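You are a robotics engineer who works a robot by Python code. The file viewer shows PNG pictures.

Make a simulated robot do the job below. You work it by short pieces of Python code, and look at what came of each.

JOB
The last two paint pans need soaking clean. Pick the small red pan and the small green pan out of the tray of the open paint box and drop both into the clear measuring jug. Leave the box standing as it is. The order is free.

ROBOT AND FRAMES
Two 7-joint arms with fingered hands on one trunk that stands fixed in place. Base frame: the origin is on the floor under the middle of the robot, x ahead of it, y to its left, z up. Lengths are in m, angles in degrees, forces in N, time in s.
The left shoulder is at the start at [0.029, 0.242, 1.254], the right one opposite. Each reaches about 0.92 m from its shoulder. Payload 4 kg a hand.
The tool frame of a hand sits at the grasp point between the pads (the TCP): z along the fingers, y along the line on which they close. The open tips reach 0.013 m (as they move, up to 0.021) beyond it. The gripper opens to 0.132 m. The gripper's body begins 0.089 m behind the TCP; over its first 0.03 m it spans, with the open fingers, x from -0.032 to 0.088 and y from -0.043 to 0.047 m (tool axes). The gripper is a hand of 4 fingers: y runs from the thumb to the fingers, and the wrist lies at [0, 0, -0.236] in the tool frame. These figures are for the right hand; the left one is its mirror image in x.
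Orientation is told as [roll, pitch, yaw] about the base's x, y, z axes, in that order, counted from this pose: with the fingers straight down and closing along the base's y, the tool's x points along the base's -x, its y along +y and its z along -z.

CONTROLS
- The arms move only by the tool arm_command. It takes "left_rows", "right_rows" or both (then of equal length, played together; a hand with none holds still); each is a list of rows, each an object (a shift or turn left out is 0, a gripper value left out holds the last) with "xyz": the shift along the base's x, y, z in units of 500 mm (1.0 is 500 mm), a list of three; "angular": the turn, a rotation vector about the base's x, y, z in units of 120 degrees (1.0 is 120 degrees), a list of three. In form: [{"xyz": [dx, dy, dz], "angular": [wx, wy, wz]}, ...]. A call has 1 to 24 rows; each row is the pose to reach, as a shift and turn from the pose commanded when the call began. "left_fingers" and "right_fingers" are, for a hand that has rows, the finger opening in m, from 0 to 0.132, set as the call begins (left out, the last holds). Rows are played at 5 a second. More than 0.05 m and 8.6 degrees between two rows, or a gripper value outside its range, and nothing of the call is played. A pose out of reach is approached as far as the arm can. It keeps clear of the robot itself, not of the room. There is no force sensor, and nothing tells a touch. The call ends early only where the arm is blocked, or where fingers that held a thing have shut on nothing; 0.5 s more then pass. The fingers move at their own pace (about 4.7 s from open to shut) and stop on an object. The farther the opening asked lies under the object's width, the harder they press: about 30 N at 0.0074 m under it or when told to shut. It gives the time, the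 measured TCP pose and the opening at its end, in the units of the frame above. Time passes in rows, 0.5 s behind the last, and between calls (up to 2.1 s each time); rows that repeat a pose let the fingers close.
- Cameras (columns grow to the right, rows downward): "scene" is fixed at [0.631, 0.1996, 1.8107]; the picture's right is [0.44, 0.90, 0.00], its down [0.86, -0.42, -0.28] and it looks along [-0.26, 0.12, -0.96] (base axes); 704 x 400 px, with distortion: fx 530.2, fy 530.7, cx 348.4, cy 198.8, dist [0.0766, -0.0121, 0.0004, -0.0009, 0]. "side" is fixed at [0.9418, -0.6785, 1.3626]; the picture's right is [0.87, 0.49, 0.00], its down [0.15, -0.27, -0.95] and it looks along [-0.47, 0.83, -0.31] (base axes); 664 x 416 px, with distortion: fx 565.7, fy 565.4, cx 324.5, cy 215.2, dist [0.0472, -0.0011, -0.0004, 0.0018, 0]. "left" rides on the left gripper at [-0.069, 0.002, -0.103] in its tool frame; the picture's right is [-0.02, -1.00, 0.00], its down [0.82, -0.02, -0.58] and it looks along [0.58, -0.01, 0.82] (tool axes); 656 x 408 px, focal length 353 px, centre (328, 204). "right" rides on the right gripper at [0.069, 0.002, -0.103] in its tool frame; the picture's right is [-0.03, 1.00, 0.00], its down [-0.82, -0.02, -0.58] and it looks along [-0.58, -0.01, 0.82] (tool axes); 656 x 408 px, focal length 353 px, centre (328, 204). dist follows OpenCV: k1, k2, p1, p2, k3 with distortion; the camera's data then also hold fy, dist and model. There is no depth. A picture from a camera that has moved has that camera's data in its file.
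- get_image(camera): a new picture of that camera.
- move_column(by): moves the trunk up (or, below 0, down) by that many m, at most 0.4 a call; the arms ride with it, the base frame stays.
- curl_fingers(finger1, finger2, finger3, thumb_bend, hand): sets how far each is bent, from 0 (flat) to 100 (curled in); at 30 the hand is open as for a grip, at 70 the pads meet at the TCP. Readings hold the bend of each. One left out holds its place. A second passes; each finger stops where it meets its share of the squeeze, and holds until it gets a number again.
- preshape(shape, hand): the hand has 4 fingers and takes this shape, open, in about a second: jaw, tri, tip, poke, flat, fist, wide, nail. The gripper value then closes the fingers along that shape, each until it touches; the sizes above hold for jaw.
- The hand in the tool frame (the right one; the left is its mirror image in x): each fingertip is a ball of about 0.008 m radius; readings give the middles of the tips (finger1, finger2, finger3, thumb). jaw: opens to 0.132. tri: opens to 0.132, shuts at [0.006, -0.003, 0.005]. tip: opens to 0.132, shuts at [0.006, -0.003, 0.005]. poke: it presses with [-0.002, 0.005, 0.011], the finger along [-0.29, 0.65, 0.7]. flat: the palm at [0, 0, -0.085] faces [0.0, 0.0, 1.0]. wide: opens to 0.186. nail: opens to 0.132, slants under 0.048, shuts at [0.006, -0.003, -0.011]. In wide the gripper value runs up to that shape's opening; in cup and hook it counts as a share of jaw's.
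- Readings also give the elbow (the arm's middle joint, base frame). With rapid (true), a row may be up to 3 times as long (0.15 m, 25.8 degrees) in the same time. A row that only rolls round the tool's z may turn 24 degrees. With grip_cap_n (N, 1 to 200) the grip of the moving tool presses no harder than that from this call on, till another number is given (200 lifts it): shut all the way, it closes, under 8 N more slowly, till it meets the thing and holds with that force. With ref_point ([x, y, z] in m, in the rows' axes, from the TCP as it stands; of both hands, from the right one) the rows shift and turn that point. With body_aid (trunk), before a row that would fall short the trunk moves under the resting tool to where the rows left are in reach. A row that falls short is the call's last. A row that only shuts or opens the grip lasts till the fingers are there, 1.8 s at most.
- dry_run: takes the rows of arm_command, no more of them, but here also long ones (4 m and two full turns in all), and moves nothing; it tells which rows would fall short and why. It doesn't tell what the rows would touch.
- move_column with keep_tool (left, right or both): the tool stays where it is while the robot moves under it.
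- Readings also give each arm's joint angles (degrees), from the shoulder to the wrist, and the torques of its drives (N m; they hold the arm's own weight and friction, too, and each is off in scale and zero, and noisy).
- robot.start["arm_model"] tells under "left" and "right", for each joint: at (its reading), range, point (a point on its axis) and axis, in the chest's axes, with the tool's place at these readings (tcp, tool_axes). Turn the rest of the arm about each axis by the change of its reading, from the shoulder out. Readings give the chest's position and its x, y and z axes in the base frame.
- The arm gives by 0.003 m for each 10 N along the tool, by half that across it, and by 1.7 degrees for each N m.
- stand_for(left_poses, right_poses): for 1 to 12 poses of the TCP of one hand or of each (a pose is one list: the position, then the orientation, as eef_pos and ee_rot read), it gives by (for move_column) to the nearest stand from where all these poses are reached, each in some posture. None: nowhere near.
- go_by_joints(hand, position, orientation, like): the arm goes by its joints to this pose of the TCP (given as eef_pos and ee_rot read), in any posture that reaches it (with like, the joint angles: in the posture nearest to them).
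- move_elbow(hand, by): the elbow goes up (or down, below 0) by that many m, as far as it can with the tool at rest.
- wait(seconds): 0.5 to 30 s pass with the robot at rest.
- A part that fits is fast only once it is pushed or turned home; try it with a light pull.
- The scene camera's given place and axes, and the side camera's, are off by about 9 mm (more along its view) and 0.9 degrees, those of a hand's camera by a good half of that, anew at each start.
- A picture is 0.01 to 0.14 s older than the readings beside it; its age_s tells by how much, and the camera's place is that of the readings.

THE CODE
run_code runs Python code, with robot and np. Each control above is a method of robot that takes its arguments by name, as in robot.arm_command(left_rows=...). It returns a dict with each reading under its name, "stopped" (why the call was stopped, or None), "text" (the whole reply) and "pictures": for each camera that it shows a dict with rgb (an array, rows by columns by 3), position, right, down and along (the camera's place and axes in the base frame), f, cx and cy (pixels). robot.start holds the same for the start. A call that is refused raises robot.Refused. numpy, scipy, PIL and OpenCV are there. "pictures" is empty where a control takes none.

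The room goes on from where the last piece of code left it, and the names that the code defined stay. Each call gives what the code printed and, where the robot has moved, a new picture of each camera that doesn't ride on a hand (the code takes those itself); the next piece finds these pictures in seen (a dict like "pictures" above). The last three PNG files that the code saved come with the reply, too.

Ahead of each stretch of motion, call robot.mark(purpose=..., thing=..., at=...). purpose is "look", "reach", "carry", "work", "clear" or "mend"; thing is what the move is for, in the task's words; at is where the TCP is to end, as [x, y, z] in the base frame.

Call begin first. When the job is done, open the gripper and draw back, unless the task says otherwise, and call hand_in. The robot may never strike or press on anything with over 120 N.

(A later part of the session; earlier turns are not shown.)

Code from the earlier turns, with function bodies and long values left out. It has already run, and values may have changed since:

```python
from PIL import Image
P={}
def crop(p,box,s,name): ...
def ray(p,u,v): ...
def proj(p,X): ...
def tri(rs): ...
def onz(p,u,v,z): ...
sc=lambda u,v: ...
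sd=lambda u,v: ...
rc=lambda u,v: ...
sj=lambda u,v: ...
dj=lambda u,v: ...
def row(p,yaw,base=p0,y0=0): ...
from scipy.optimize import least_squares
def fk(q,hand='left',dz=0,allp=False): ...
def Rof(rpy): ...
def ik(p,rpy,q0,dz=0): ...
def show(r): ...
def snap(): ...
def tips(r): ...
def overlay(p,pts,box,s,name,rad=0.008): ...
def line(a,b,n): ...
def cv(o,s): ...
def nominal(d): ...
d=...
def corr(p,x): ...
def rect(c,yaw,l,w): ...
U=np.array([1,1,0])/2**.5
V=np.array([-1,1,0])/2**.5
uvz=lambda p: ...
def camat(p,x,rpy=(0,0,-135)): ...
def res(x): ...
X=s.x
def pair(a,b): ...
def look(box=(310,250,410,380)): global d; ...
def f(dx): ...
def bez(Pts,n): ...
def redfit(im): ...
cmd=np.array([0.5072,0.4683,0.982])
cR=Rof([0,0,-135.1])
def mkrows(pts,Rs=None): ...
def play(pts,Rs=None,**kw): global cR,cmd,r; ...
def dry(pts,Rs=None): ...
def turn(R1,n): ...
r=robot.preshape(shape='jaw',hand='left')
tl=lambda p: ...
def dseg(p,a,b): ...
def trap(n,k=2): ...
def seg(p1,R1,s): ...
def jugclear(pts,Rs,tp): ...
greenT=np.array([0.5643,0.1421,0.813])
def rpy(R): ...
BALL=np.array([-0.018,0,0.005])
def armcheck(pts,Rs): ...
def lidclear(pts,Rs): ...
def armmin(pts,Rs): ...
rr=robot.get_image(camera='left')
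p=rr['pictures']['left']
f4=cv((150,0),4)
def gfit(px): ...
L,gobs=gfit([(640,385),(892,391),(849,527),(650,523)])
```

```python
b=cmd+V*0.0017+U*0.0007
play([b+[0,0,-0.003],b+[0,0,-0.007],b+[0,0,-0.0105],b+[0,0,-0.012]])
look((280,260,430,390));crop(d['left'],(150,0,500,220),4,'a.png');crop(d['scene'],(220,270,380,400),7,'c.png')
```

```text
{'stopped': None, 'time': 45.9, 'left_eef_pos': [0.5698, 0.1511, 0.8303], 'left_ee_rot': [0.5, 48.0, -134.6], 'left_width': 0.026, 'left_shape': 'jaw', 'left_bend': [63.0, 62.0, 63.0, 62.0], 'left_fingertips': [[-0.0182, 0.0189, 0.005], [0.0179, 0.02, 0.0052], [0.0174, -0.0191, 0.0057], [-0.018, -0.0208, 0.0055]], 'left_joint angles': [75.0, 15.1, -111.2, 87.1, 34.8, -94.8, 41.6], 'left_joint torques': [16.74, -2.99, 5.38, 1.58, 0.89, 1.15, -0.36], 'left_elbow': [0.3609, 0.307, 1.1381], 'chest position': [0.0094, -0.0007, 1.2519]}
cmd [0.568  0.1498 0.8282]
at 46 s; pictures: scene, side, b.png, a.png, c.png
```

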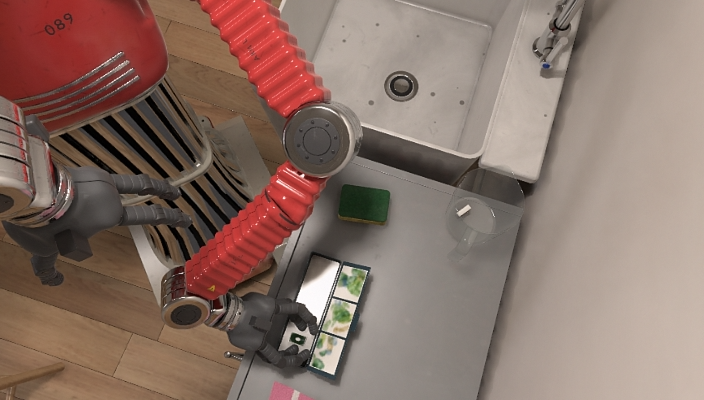

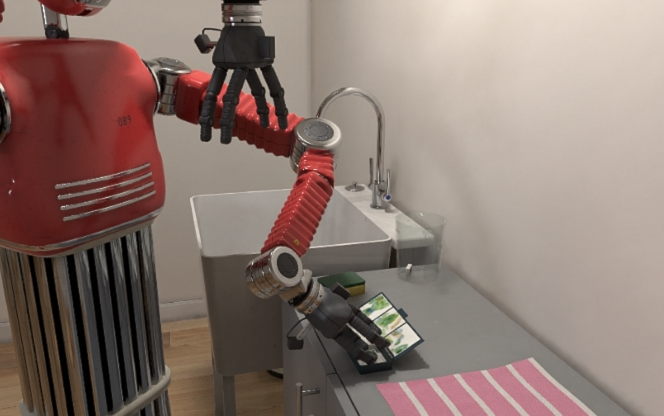

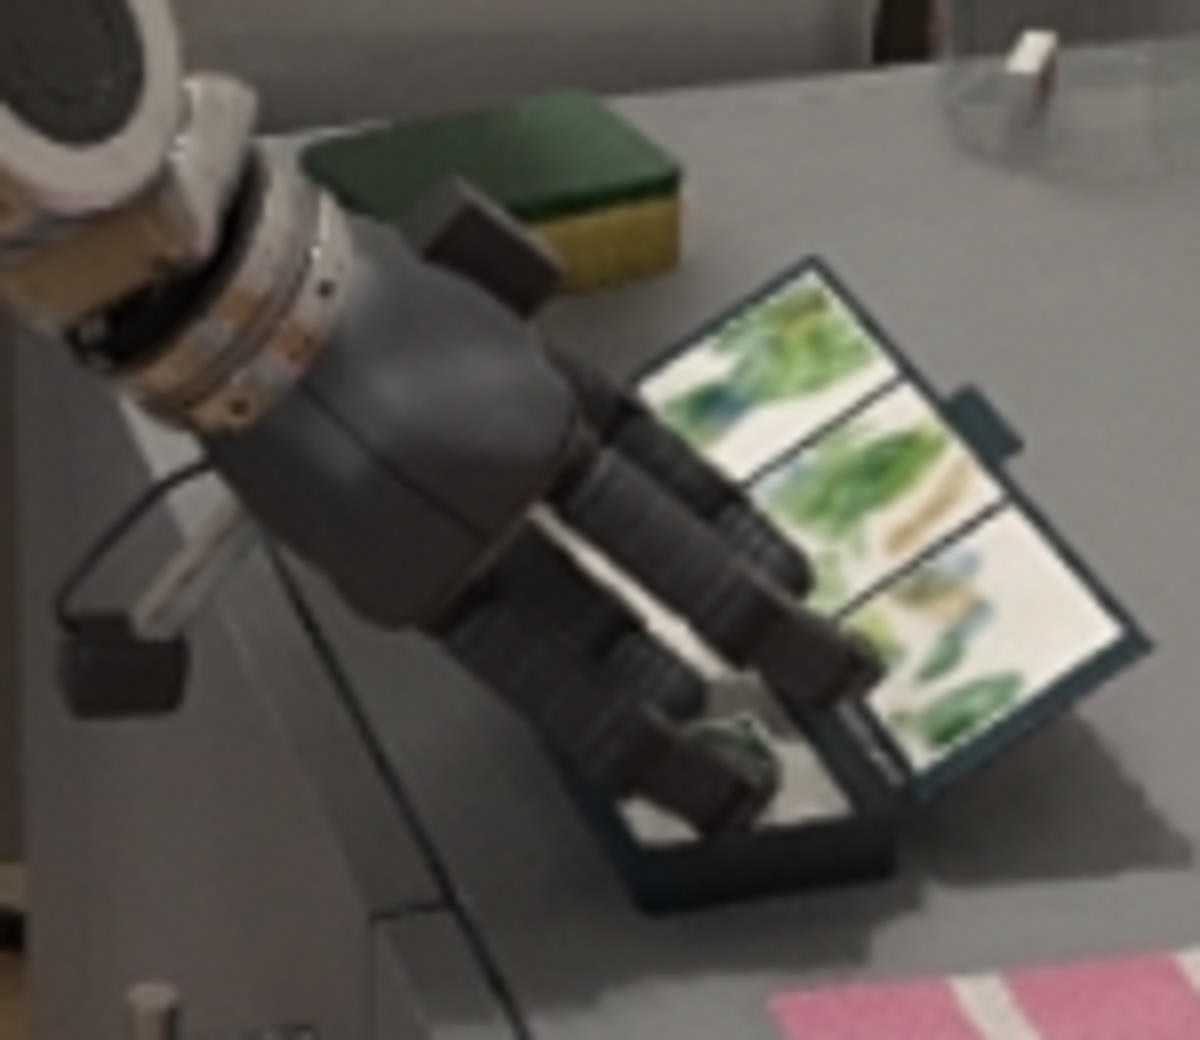

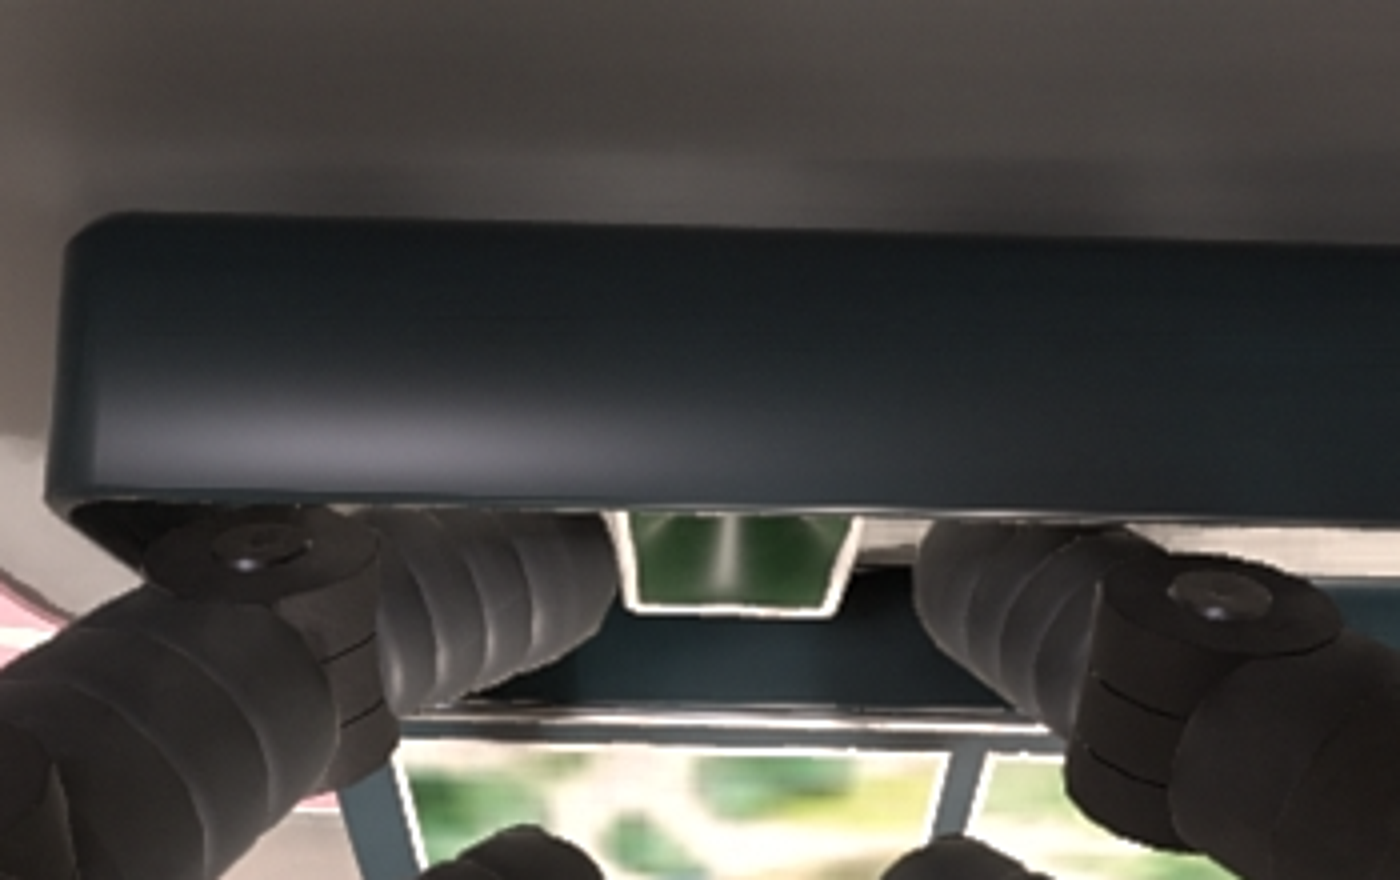

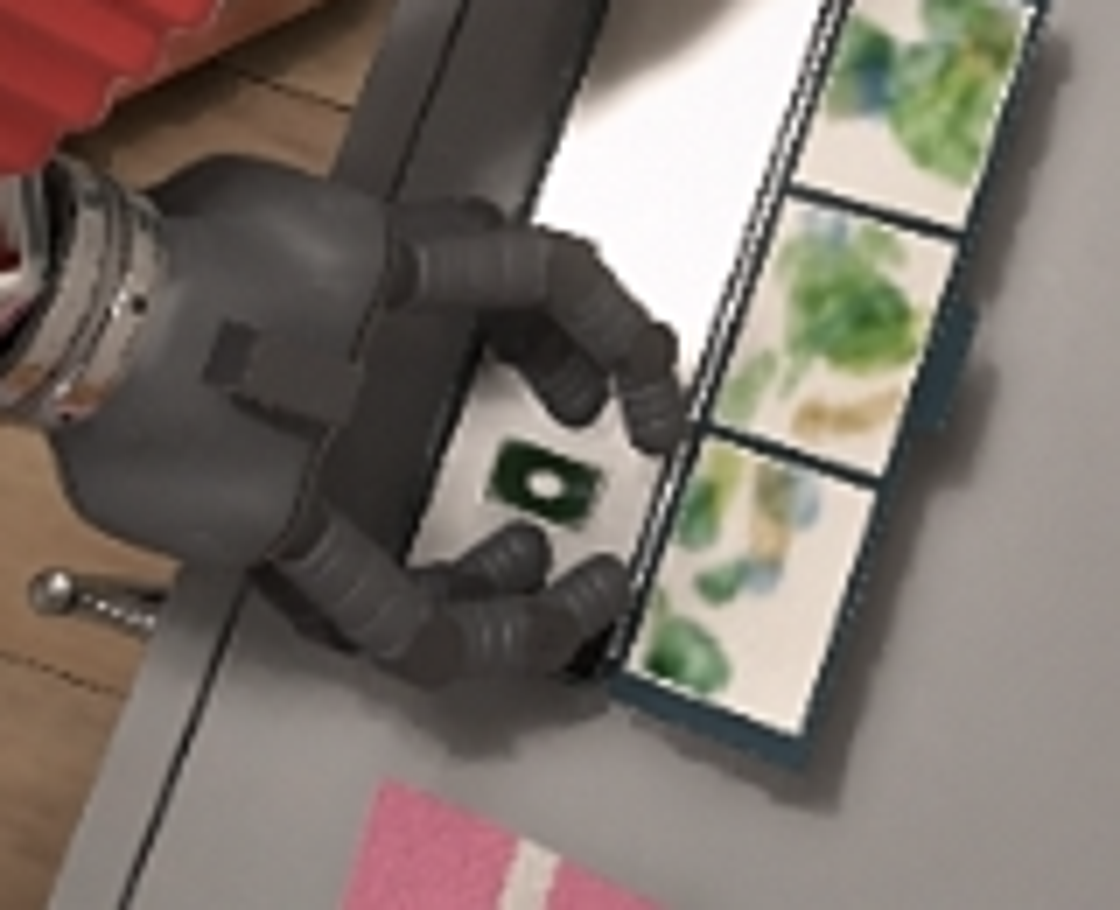

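```python
Lp,gp_=L,gobs
# box landmarks from the previous picture
fr=onz(Lp,*f4((760,377)),gp_[2]+0.006)-gp_
ft=onz(Lp,*f4((760,106)),gp_[2]-0.0128)-gp_;print(fr@U,ft@U)
L=camat(cmd,X,r['left_ee_rot']);ball=cmd+Rof(r['left_ee_rot'])@BALL
def linev(L,p,u):
    a,b=proj(L,[p-V*0.01,p+V*0.01]);return a[1]+(b[1]-a[1])*(u-a[0])/(b[0]-a[0])
def f(dx):
    g=greenT+dx;a=f4((740,512));b=f4((740,226))
    return np.r_[(proj(L,rect(g,X[15],X[8],X[9]))[2:]-[f4((834,619)),f4((627,614))]).ravel(),linev(L,g+fr,a[0])-a[1],linev(L,g+ft,b[0])-b[1]]
s=least_squares(f,np.zeros(3),x_scale=1e-3);g=greenT+s.x-ball;print(s.fun.round(1),g@U,g@V,g[2])
```

```text
-0.029738026071107135 -0.029011880223037106
[-0.5  0.2  0.5 -0.1  0.1 -0.2] -0.0016372626522586401 -0.001826633363925938 -3.4342217597682634e-05
at 46 s; pictures: none, as the robot has not moved
```

```python
g=cmd+[0,0,0.0008]
play([g]*5,left_fingers=0.0,grip_cap_n=7)
look((280,260,430,390));crop(d['left'],(150,0,500,270),4,'a.png');crop(d['scene'],(220,270,380,400),7,'c.png')
```

```text
{'stopped': None, 'time': 48.4, 'left_eef_pos': [0.57, 0.1506, 0.8301], 'left_ee_rot': [0.7, 47.9, -134.5], 'left_width': 0.0106, 'left_shape': 'jaw', 'left_bend': [65.0, 71.0, 71.0, 65.0], 'left_fingertips': [[-0.0178, 0.016, 0.0047], [0.0181, 0.0055, 0.0046], [0.0182, -0.008, 0.0056], [-0.018, -0.0137, 0.0039]], 'left_joint angles': [75.0, 15.1, -111.1, 87.2, 34.7, -94.7, 41.6], 'left_joint torques': [18.19, -1.71, 5.22, 1.39, 0.74, -0.26, -0.39], 'left_elbow': [0.3578, 0.3076, 1.1397], 'chest position': [0.0097, -0.0008, 1.2519]}
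cmd [0.568  0.1498 0.829 ]
at 48 s; pictures: scene, side, b.png, a.png, c.png
```

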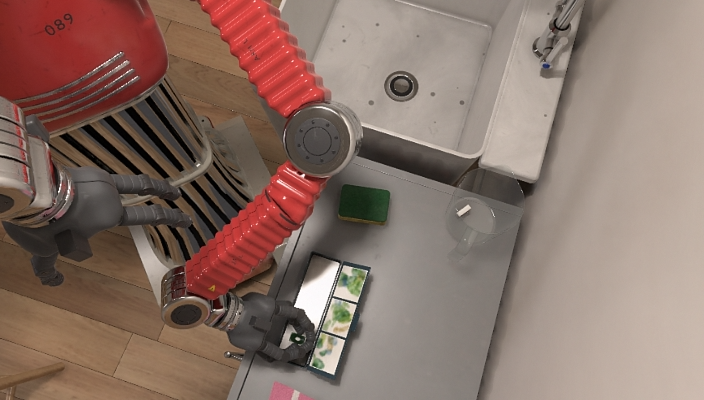

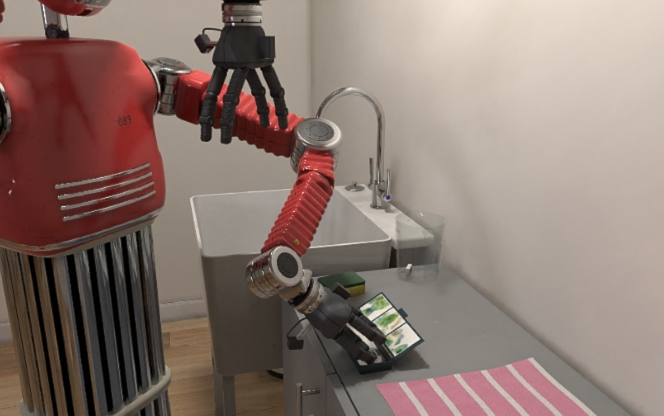

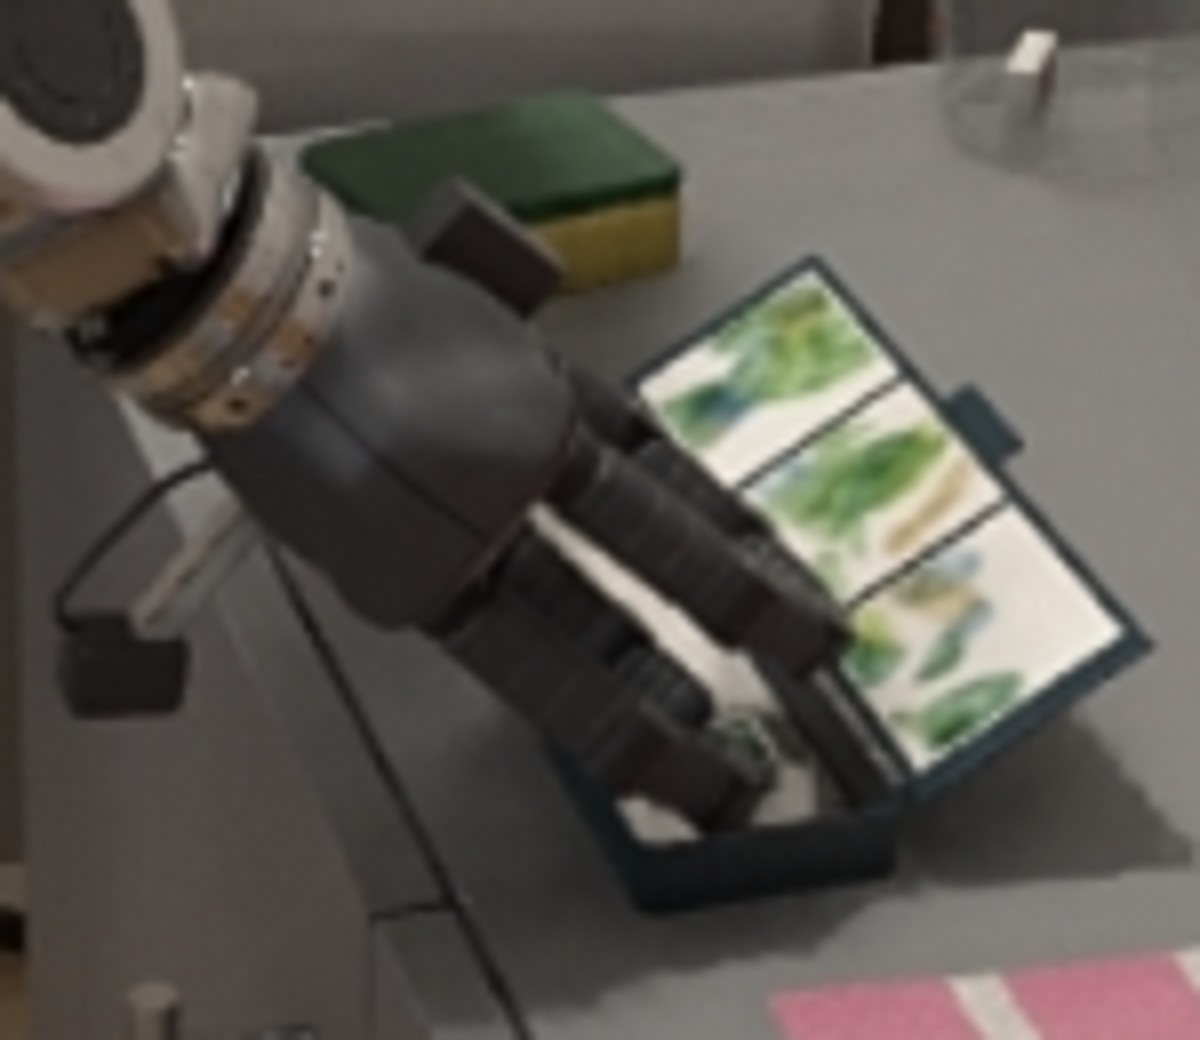

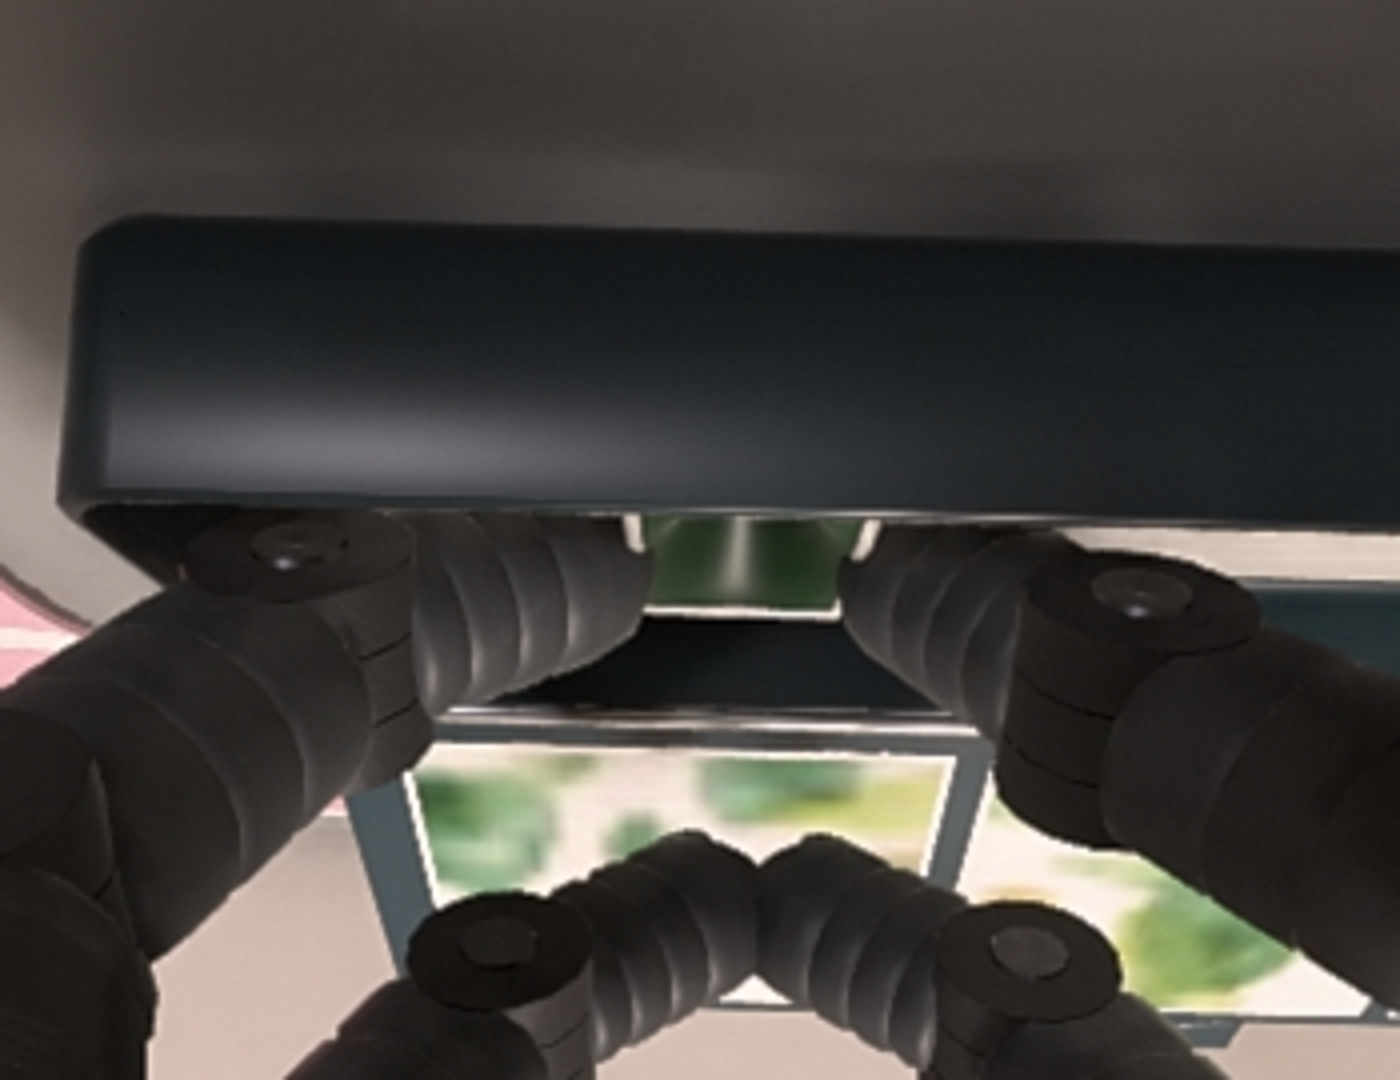

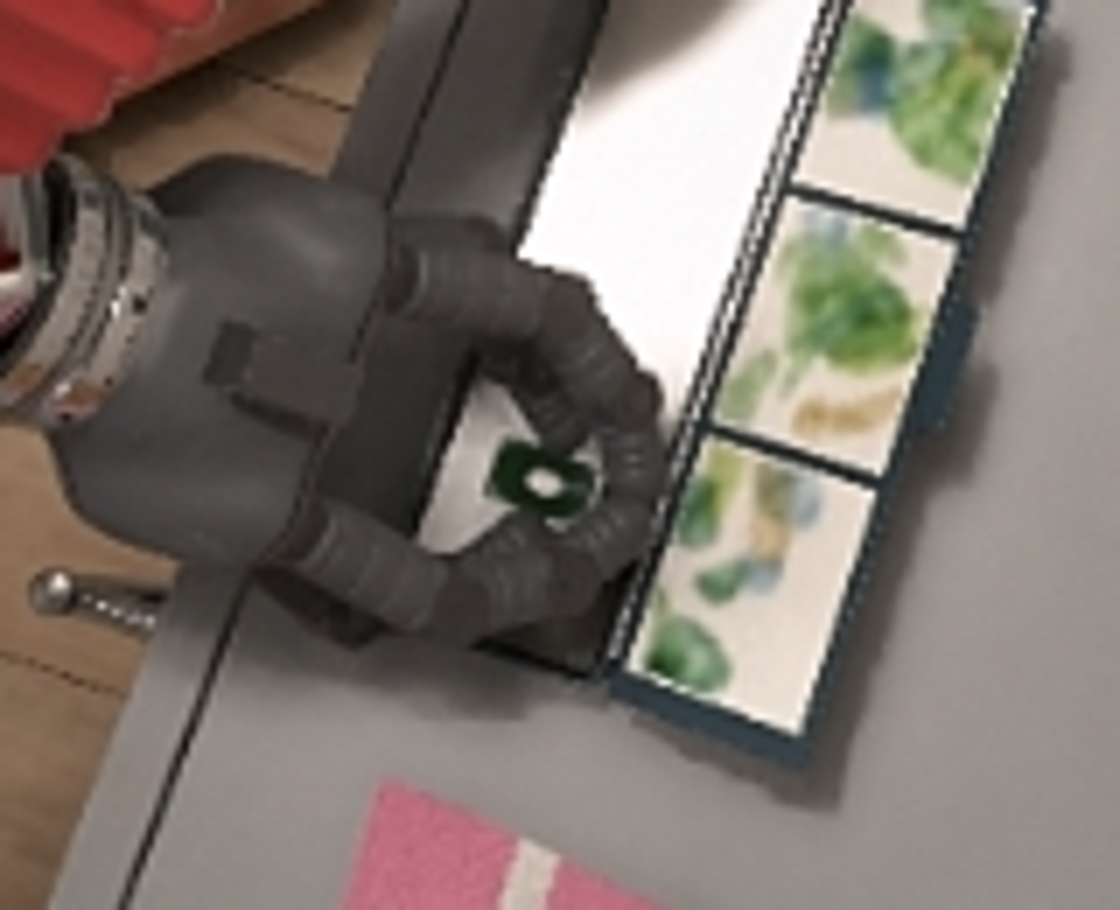

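```python
robot.mark(purpose='carry',thing='small green pan',at=[0.507,0.538,0.955])
play([cmd+[0,0,h] for h in (0.003,0.008,0.015,0.023,0.031,0.037)])
look((280,250,430,380));crop(d['left'],(150,0,500,270),4,'a.png');crop(d['scene'],(220,270,380,400),7,'c.png')
```

```text
{'stopped': None, 'time': 49.9, 'left_eef_pos': [0.5684, 0.1512, 0.8652], 'left_ee_rot': [0.2, 47.9, -134.9], 'left_width': 0.0109, 'left_shape': 'jaw', 'left_bend': [65.0, 71.0, 70.0, 65.0], 'left_fingertips': [[-0.0181, 0.0168, 0.0048], [0.0184, 0.0036, 0.0046], [0.0175, -0.0072, 0.0035], [-0.0184, -0.0153, 0.0055]], 'left_joint angles': [77.9, 17.0, -109.0, 91.8, 36.7, -98.0, 40.1], 'left_joint torques': [22.62, -1.46, 7.45, 0.97, -0.57, -0.81, -0.36], 'left_elbow': [0.3609, 0.317, 1.1557], 'chest position': [0.0114, -0.0006, 1.2508]}
cmd [0.568  0.1498 0.866 ]
at 50 s; pictures: scene, side, b.png, a.png, c.png
```

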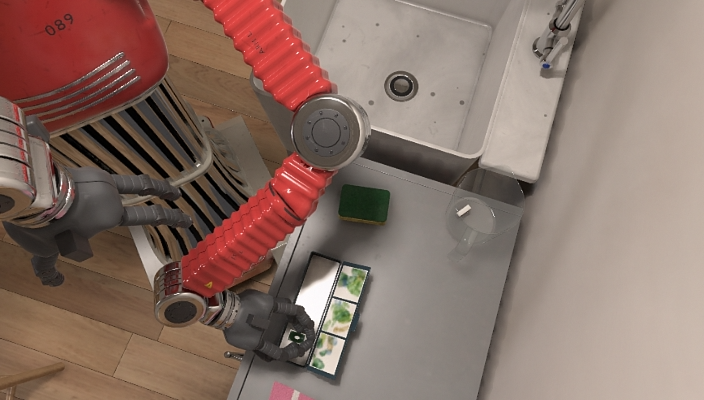

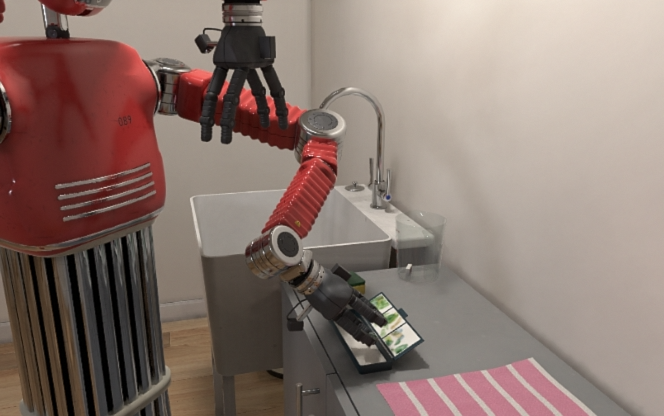

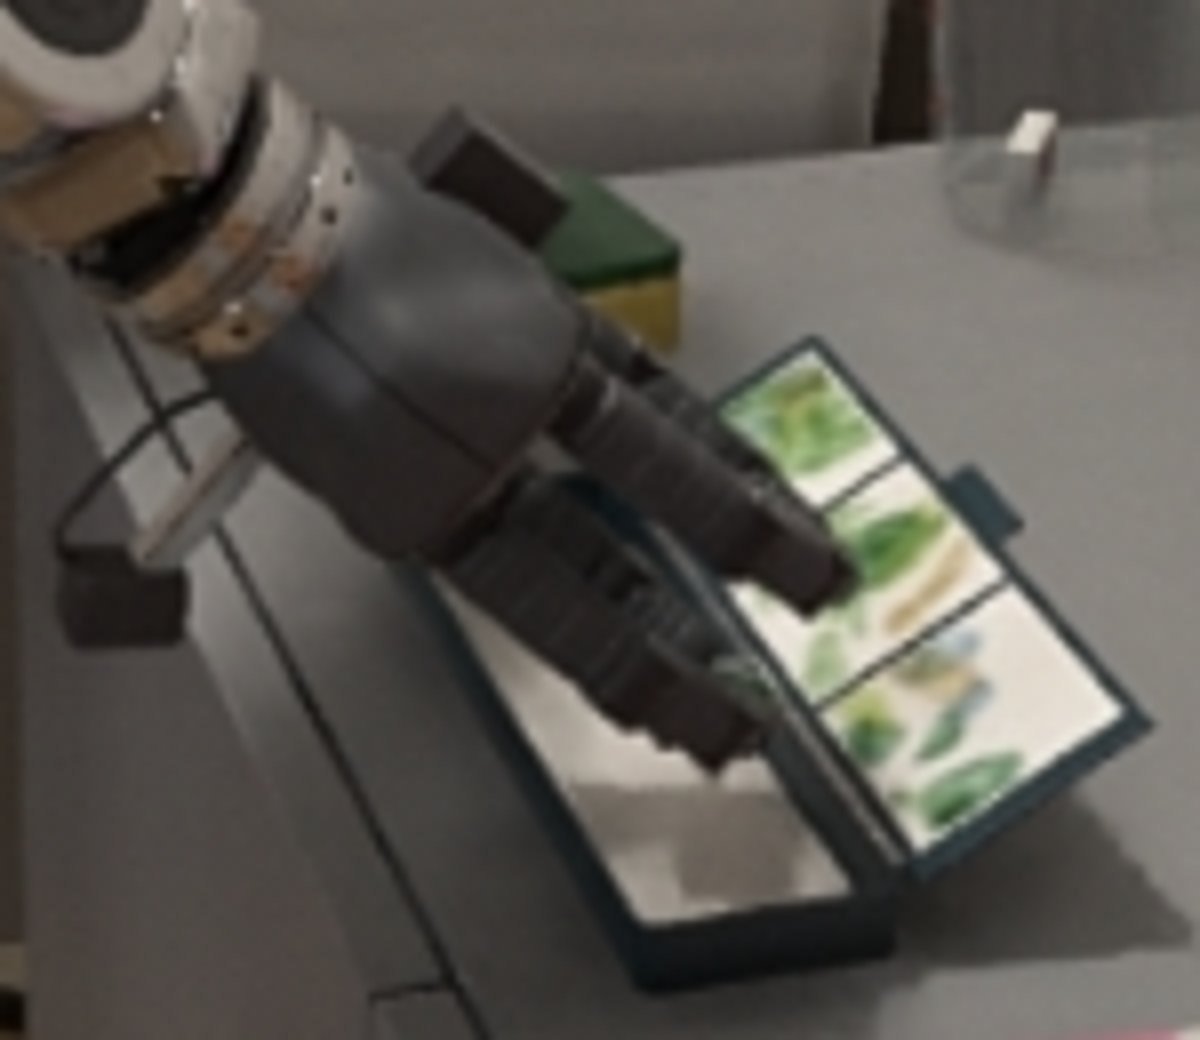

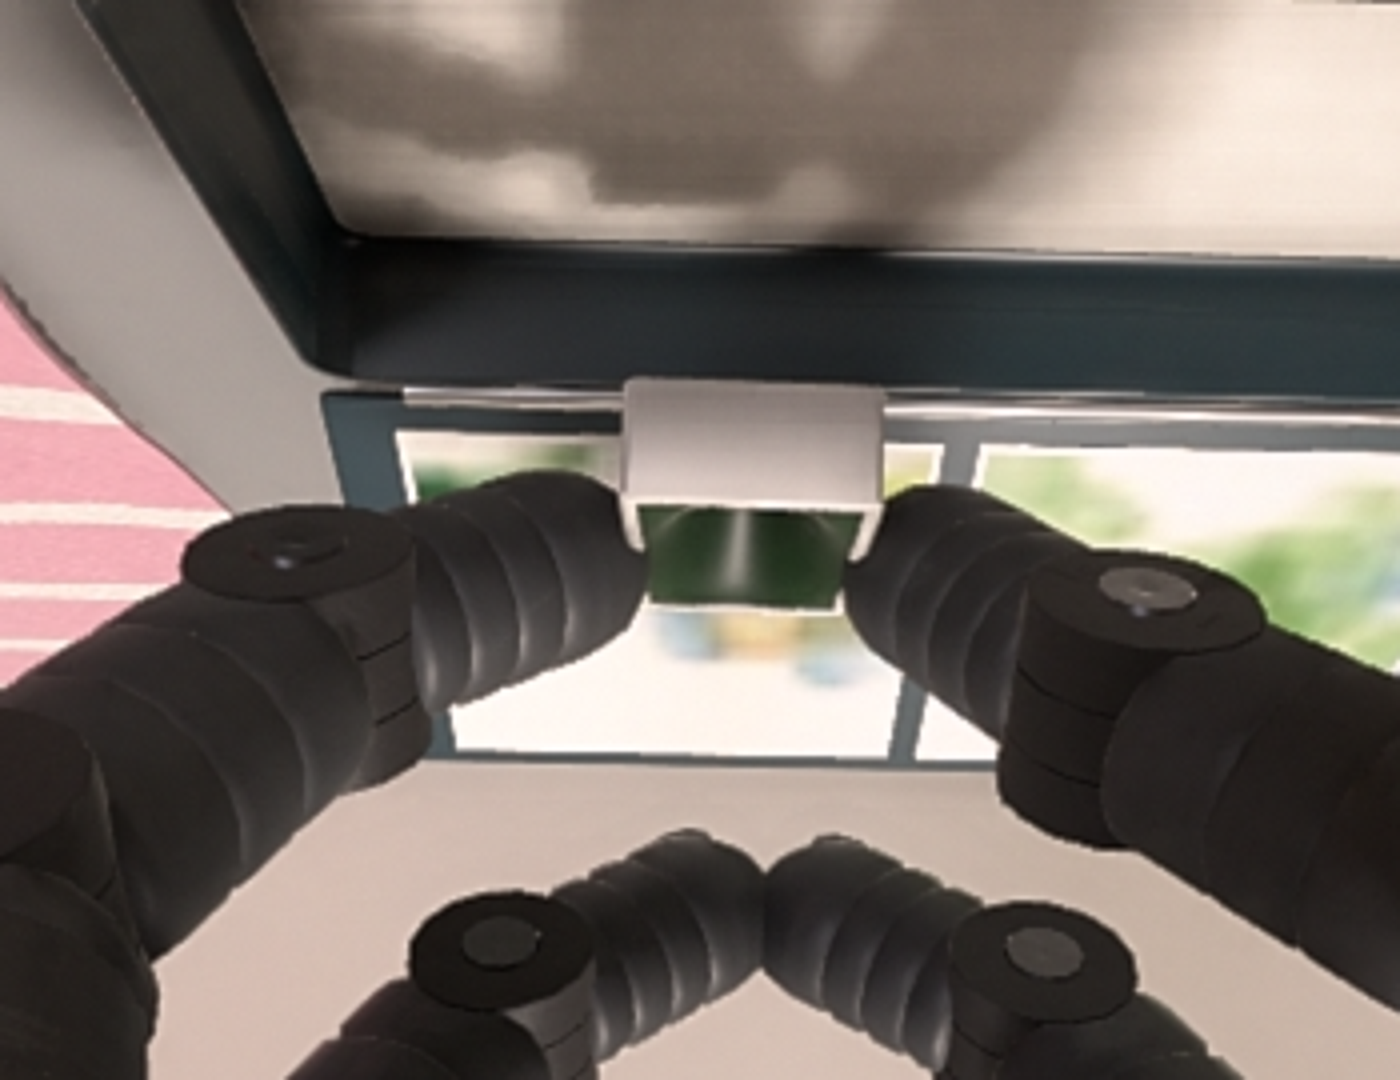

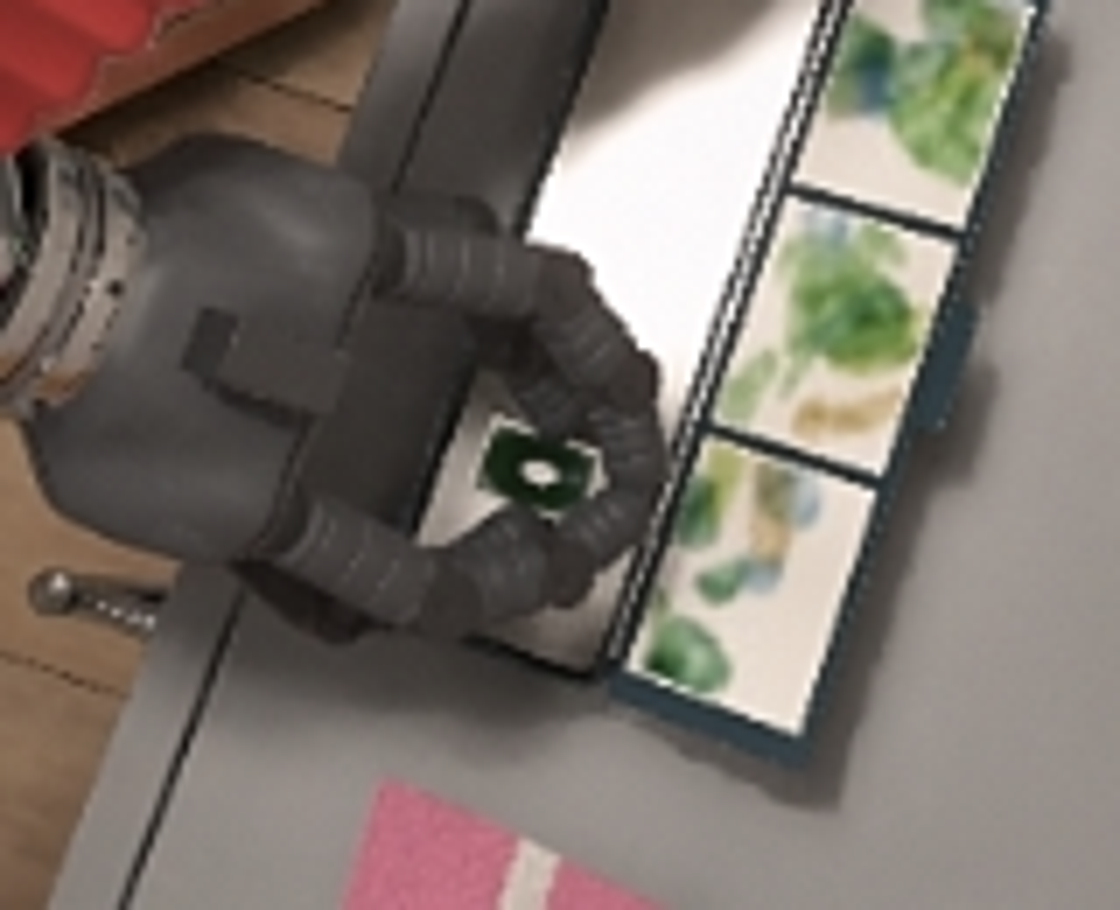

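```python
def bez2(Pts,s):
    Pts=np.array(Pts,float);n=len(Pts)-1;t=np.linspace(0,1,600)[:,None]
    from math import comb
    C=sum(comb(n,k)*(1-t)**(n-k)*t**k*Pts[k] for k in range(n+1))
    Ls=np.r_[0,np.cumsum(np.linalg.norm(np.diff(C,axis=0),axis=1))]
    return [np.array([np.interp(x*Ls[-1],Ls,C[:,k]) for k in range(3)]) for x in s]
end=np.array([0.513,0.541,0.951])-cR@BALL
pts=bez2([cmd,[0.55,0.20,0.905],[0.53,0.35,0.93],[0.519,0.50,1.05],end],trap(24,4));Rs=[cR]*24
tp=[[x,s_*y,z] for x in (-.018,.018) for s_ in (-1,1) for y,z in [(0.018,0.005),(0.034,-0.013),(0.04,-0.03),(0.045,-0.047),(0.04,-0.07),(0.035,-0.09)]]+[[-.076,0,-0.113],[-.03,0,-0.09]]+[list(BALL+cR.T@(U*u+[0,0,-0.004])) for u in (-0.012,0.01)]
c=jugclear(pts,Rs,tp);lc=lidclear(pts,Rs);am=armmin(pts,Rs);print(c,lc,am,sep='\n');armcheck(pts[2::3],Rs[2::3])
t=dry(pts);print(t)
if 'would fall short' not in t and c.min()>0.024 and lc.min()>0.035 and am.min()>0.115:
    robot.mark(purpose='carry',thing='small green pan',at=[float(x) for x in end])
    play(pts)
    look((340,140,480,300));crop(d['scene'],(400,120,600,290),5,'c.png')
```

```text
[0.301 0.293 0.279 0.26  0.241 0.222 0.203 0.184 0.165 0.146 0.128 0.11
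 0.094 0.078 0.065 0.051 0.037 0.029 0.028 0.03  0.035 0.033 0.03  0.029]
[0.067 0.066 0.064 0.057 0.05  0.046 0.045 0.049 0.055 0.063 0.071 0.08
 0.093 0.108 0.124 0.142 0.157 0.173 0.188 0.201 0.211 0.213 0.212 0.211]
[0.141 0.14  0.14  0.14  0.14  0.141 0.141 0.142 0.143 0.145 0.15  0.158
 0.168 0.18  0.194 0.209 0.226 0.244 0.262 0.282 0.303 0.317 0.326 0.33 ]
[0.5607 0.1757 0.8813] [  79.   21. -109.   97.   37.  -99.   40.] 0.0 wr [0.4365 0.0515 1.0395] right hand 0.14
[0.5498 0.232  0.9053] [  82.   31. -110.  106.   36.  -99.   39.] 0.0 wr [0.4256 0.1077 1.0635] right hand 0.141
[0.5413 0.2892 0.928 ] [  86.   40. -111.  112.   35.  -96.   36.] 0.0 wr [0.4171 0.1649 1.0862] right hand 0.143
[0.5343 0.3465 0.9508] [  89.   50. -112.  117.   34.  -93.   31.] 0.0 wr [0.4101 0.2223 1.109 ] right hand 0.158
[0.5283 0.4044 0.9727] [  92.   60. -112.  119.   33.  -89.   25.] 0.0 wr [0.4041 0.2801 1.1309] right hand 0.194
[0.5232 0.4637 0.9903] [  95.   69. -112.  119.   33.  -83.   17.] 0.0 wr [0.3991 0.3395 1.1485] right hand 0.244
[0.5195 0.5247 0.9887] [  96.   76. -113.  116.   32.  -75.   11.] 0.0 wr [0.3953 0.4004 1.1468] right hand 0.303
[0.5189 0.5469 0.9677] [  94.   77. -114.  113.   30.  -71.   11.] 0.0 wr [0.3947 0.4227 1.1259] right hand 0.33
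every row is in reach
left fingertips at the last pose, as now bent (base frame): [[0.526, 0.529, 0.95], [0.533, 0.556, 0.977], [0.524, 0.564, 0.977], [0.503, 0.552, 0.95]]
{'stopped': None, 'time': 55.1, 'left_eef_pos': [0.5211, 0.5482, 0.9663], 'left_ee_rot': [0.2, 47.9, -134.9], 'left_width': 0.0109, 'left_shape': 'jaw', 'left_bend': [65.0, 71.0, 70.0, 65.0], 'left_fingertips': [[-0.0181, 0.0168, 0.0048], [0.0184, 0.0036, 0.0046], [0.0175, -0.0072, 0.0035], [-0.0184, -0.0153, 0.0055]], 'left_joint angles': [95.9, 77.5, -115.7, 112.7, 30.7, -70.1, 10.3], 'left_joint torques': [12.73, -3.38, 8.26, 0.55, -0.95, -0.22, -0.31], 'left_elbow': [0.1333, 0.5804, 1.2439], 'chest position': [0.0113, -0.0005, 1.2504]}
cmd [0.5189 0.5469 0.9677]
at 55 s; pictures: scene, side, a.png, b.png, c.png
```

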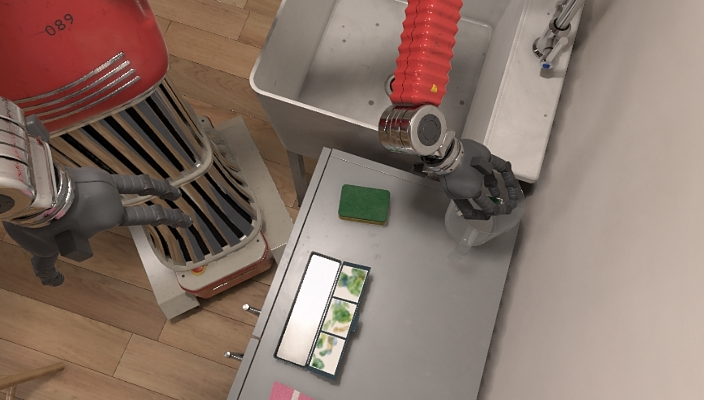

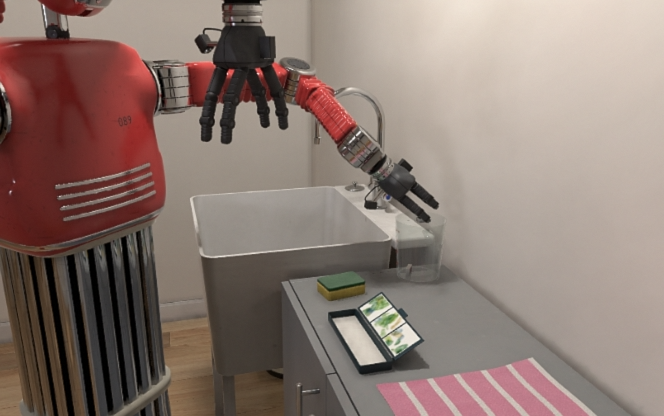

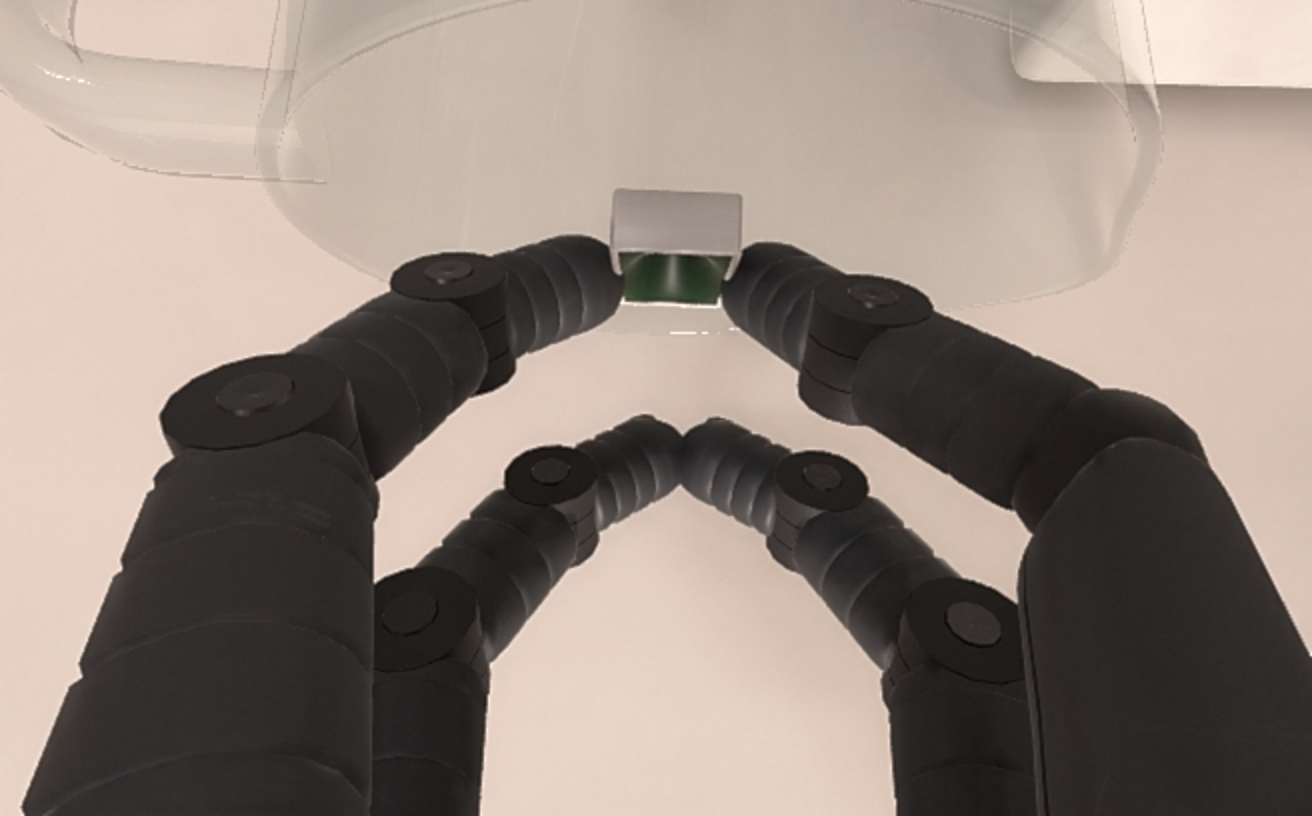

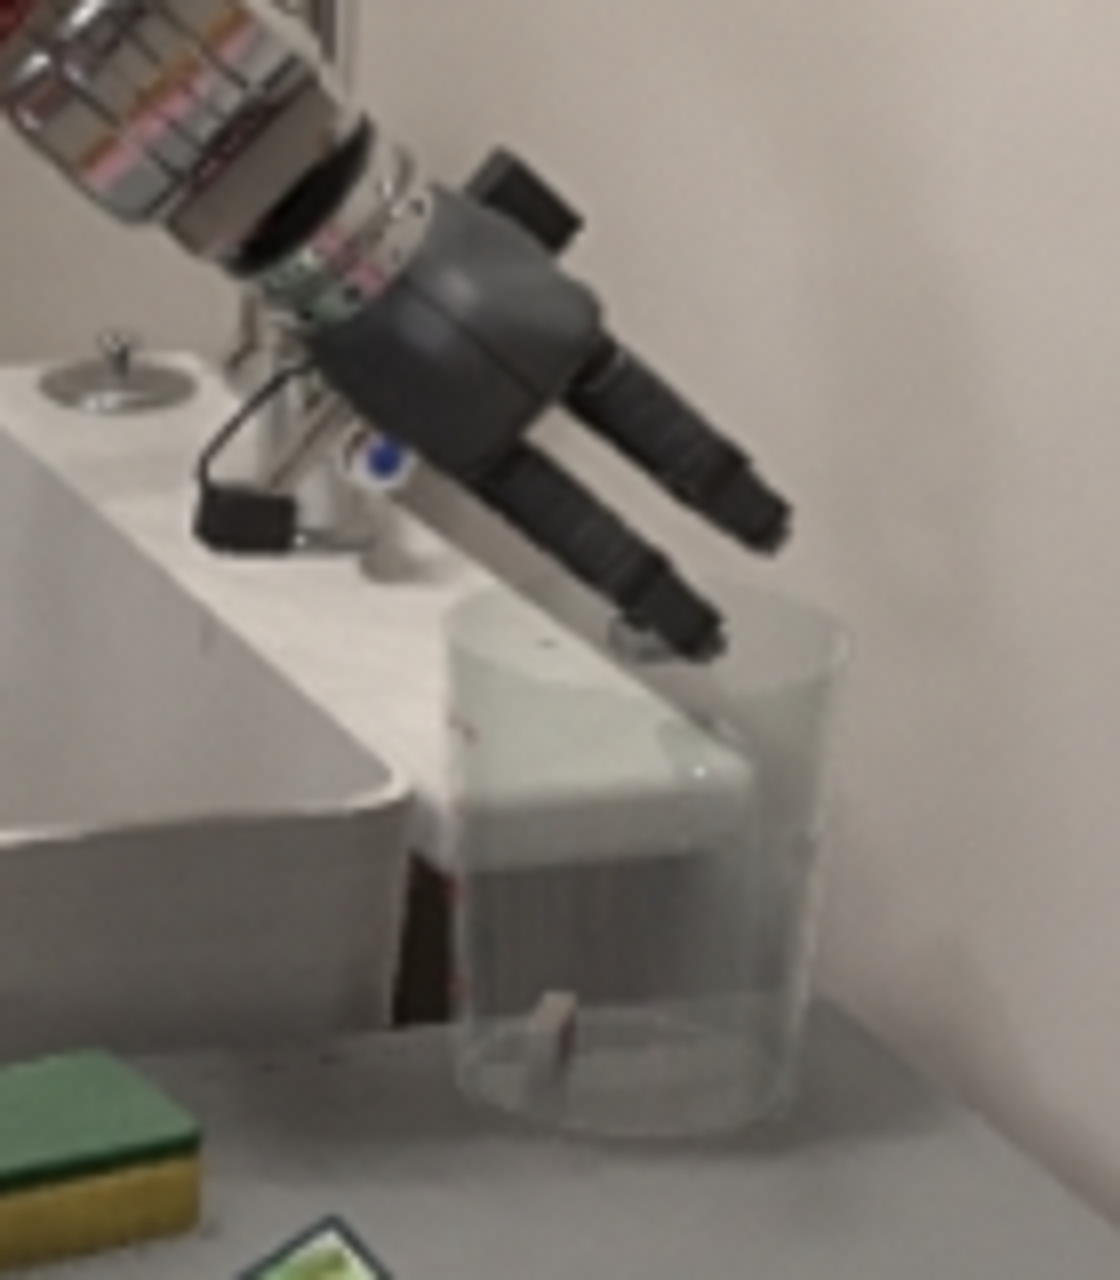

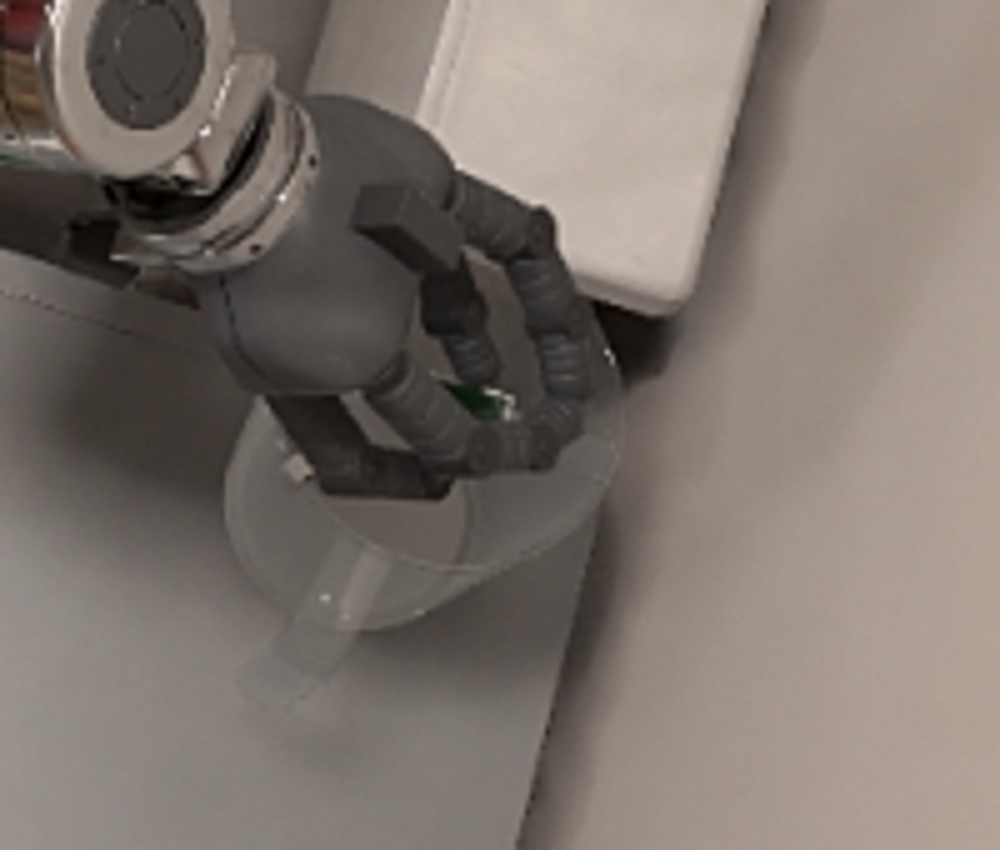

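```python
back=cmd-U*0.085+[0,0,0.085]
robot.mark(purpose='clear',thing='small green pan',at=[float(x) for x in back])
play([cmd.copy()],left_fingers=0.032,grip_cap_n=10)
pts=bez([cmd,cmd-U*0.01+[0,0,0.04],back+U*0.03-[0,0,0.015],back],9)
t=dry(pts);print(t)
if 'would fall short' not in t and r['left_width']>0.024:
    play(pts,left_fingers=0.07)
d=snap()
crop(d['side'],(305,195,460,385),6,'a.png');crop(d['scene'],(420,150,550,280),7,'b.png')
Image.fromarray(np.hstack([P['scene']['rgb'][140:400,250:540],d['scene']['rgb'][140:400,250:540]])).resize((580*3,260*3),Image.BICUBIC).save('c.png')
```

```text
{'stopped': None, 'time': 56.5, 'left_eef_pos': [0.5211, 0.5479, 0.9664], 'left_ee_rot': [0.2, 47.9, -134.9], 'left_width': 0.0341, 'left_shape': 'jaw', 'left_bend': [59.0, 61.0, 61.0, 60.0], 'left_fingertips': [[-0.0174, 0.0263, 0.005], [0.0184, 0.0221, 0.0055], [0.0181, -0.0238, 0.0042], [-0.019, -0.0235, 0.0051]], 'left_joint angles': [95.9, 77.5, -115.7, 112.7, 30.8, -70.1, 10.3], 'left_joint torques': [13.18, -2.81, 8.29, 0.53, -0.86, -0.22, -0.34], 'left_elbow': [0.134, 0.5813, 1.2433], 'chest position': [0.0113, -0.0005, 1.2504]}
cmd [0.5189 0.5469 0.9677]
every row is in reach
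left fingertips at the last pose, as now bent (base frame): [[0.471, 0.464, 1.035], [0.487, 0.481, 1.062], [0.453, 0.515, 1.062], [0.436, 0.498, 1.035]]
{'stopped': None, 'time': 58.8, 'left_eef_pos': [0.4585, 0.487, 1.0515], 'left_ee_rot': [0.2, 47.9, -134.9], 'left_width': 0.0688, 'left_shape': 'jaw', 'left_bend': [49.0, 49.0, 49.0, 49.0], 'left_fingertips': [[-0.0181, 0.042, 0.0044], [0.0182, 0.0427, 0.0046], [0.0183, -0.0422, 0.0055], [-0.0179, -0.0433, 0.0052]], 'left_joint angles': [102.0, 83.2, -108.2, 132.8, 37.5, -88.7, 8.3], 'left_joint torques': [10.9, -5.13, 7.93, 0.49, -0.83, -0.27, -0.36], 'left_elbow': [0.1014, 0.5905, 1.2568], 'chest position': [0.0113, -0.0005, 1.2504]}
cmd [0.4588 0.4868 1.0527]
at 59 s; pictures: scene, side, a.png, b.png, c.png
```

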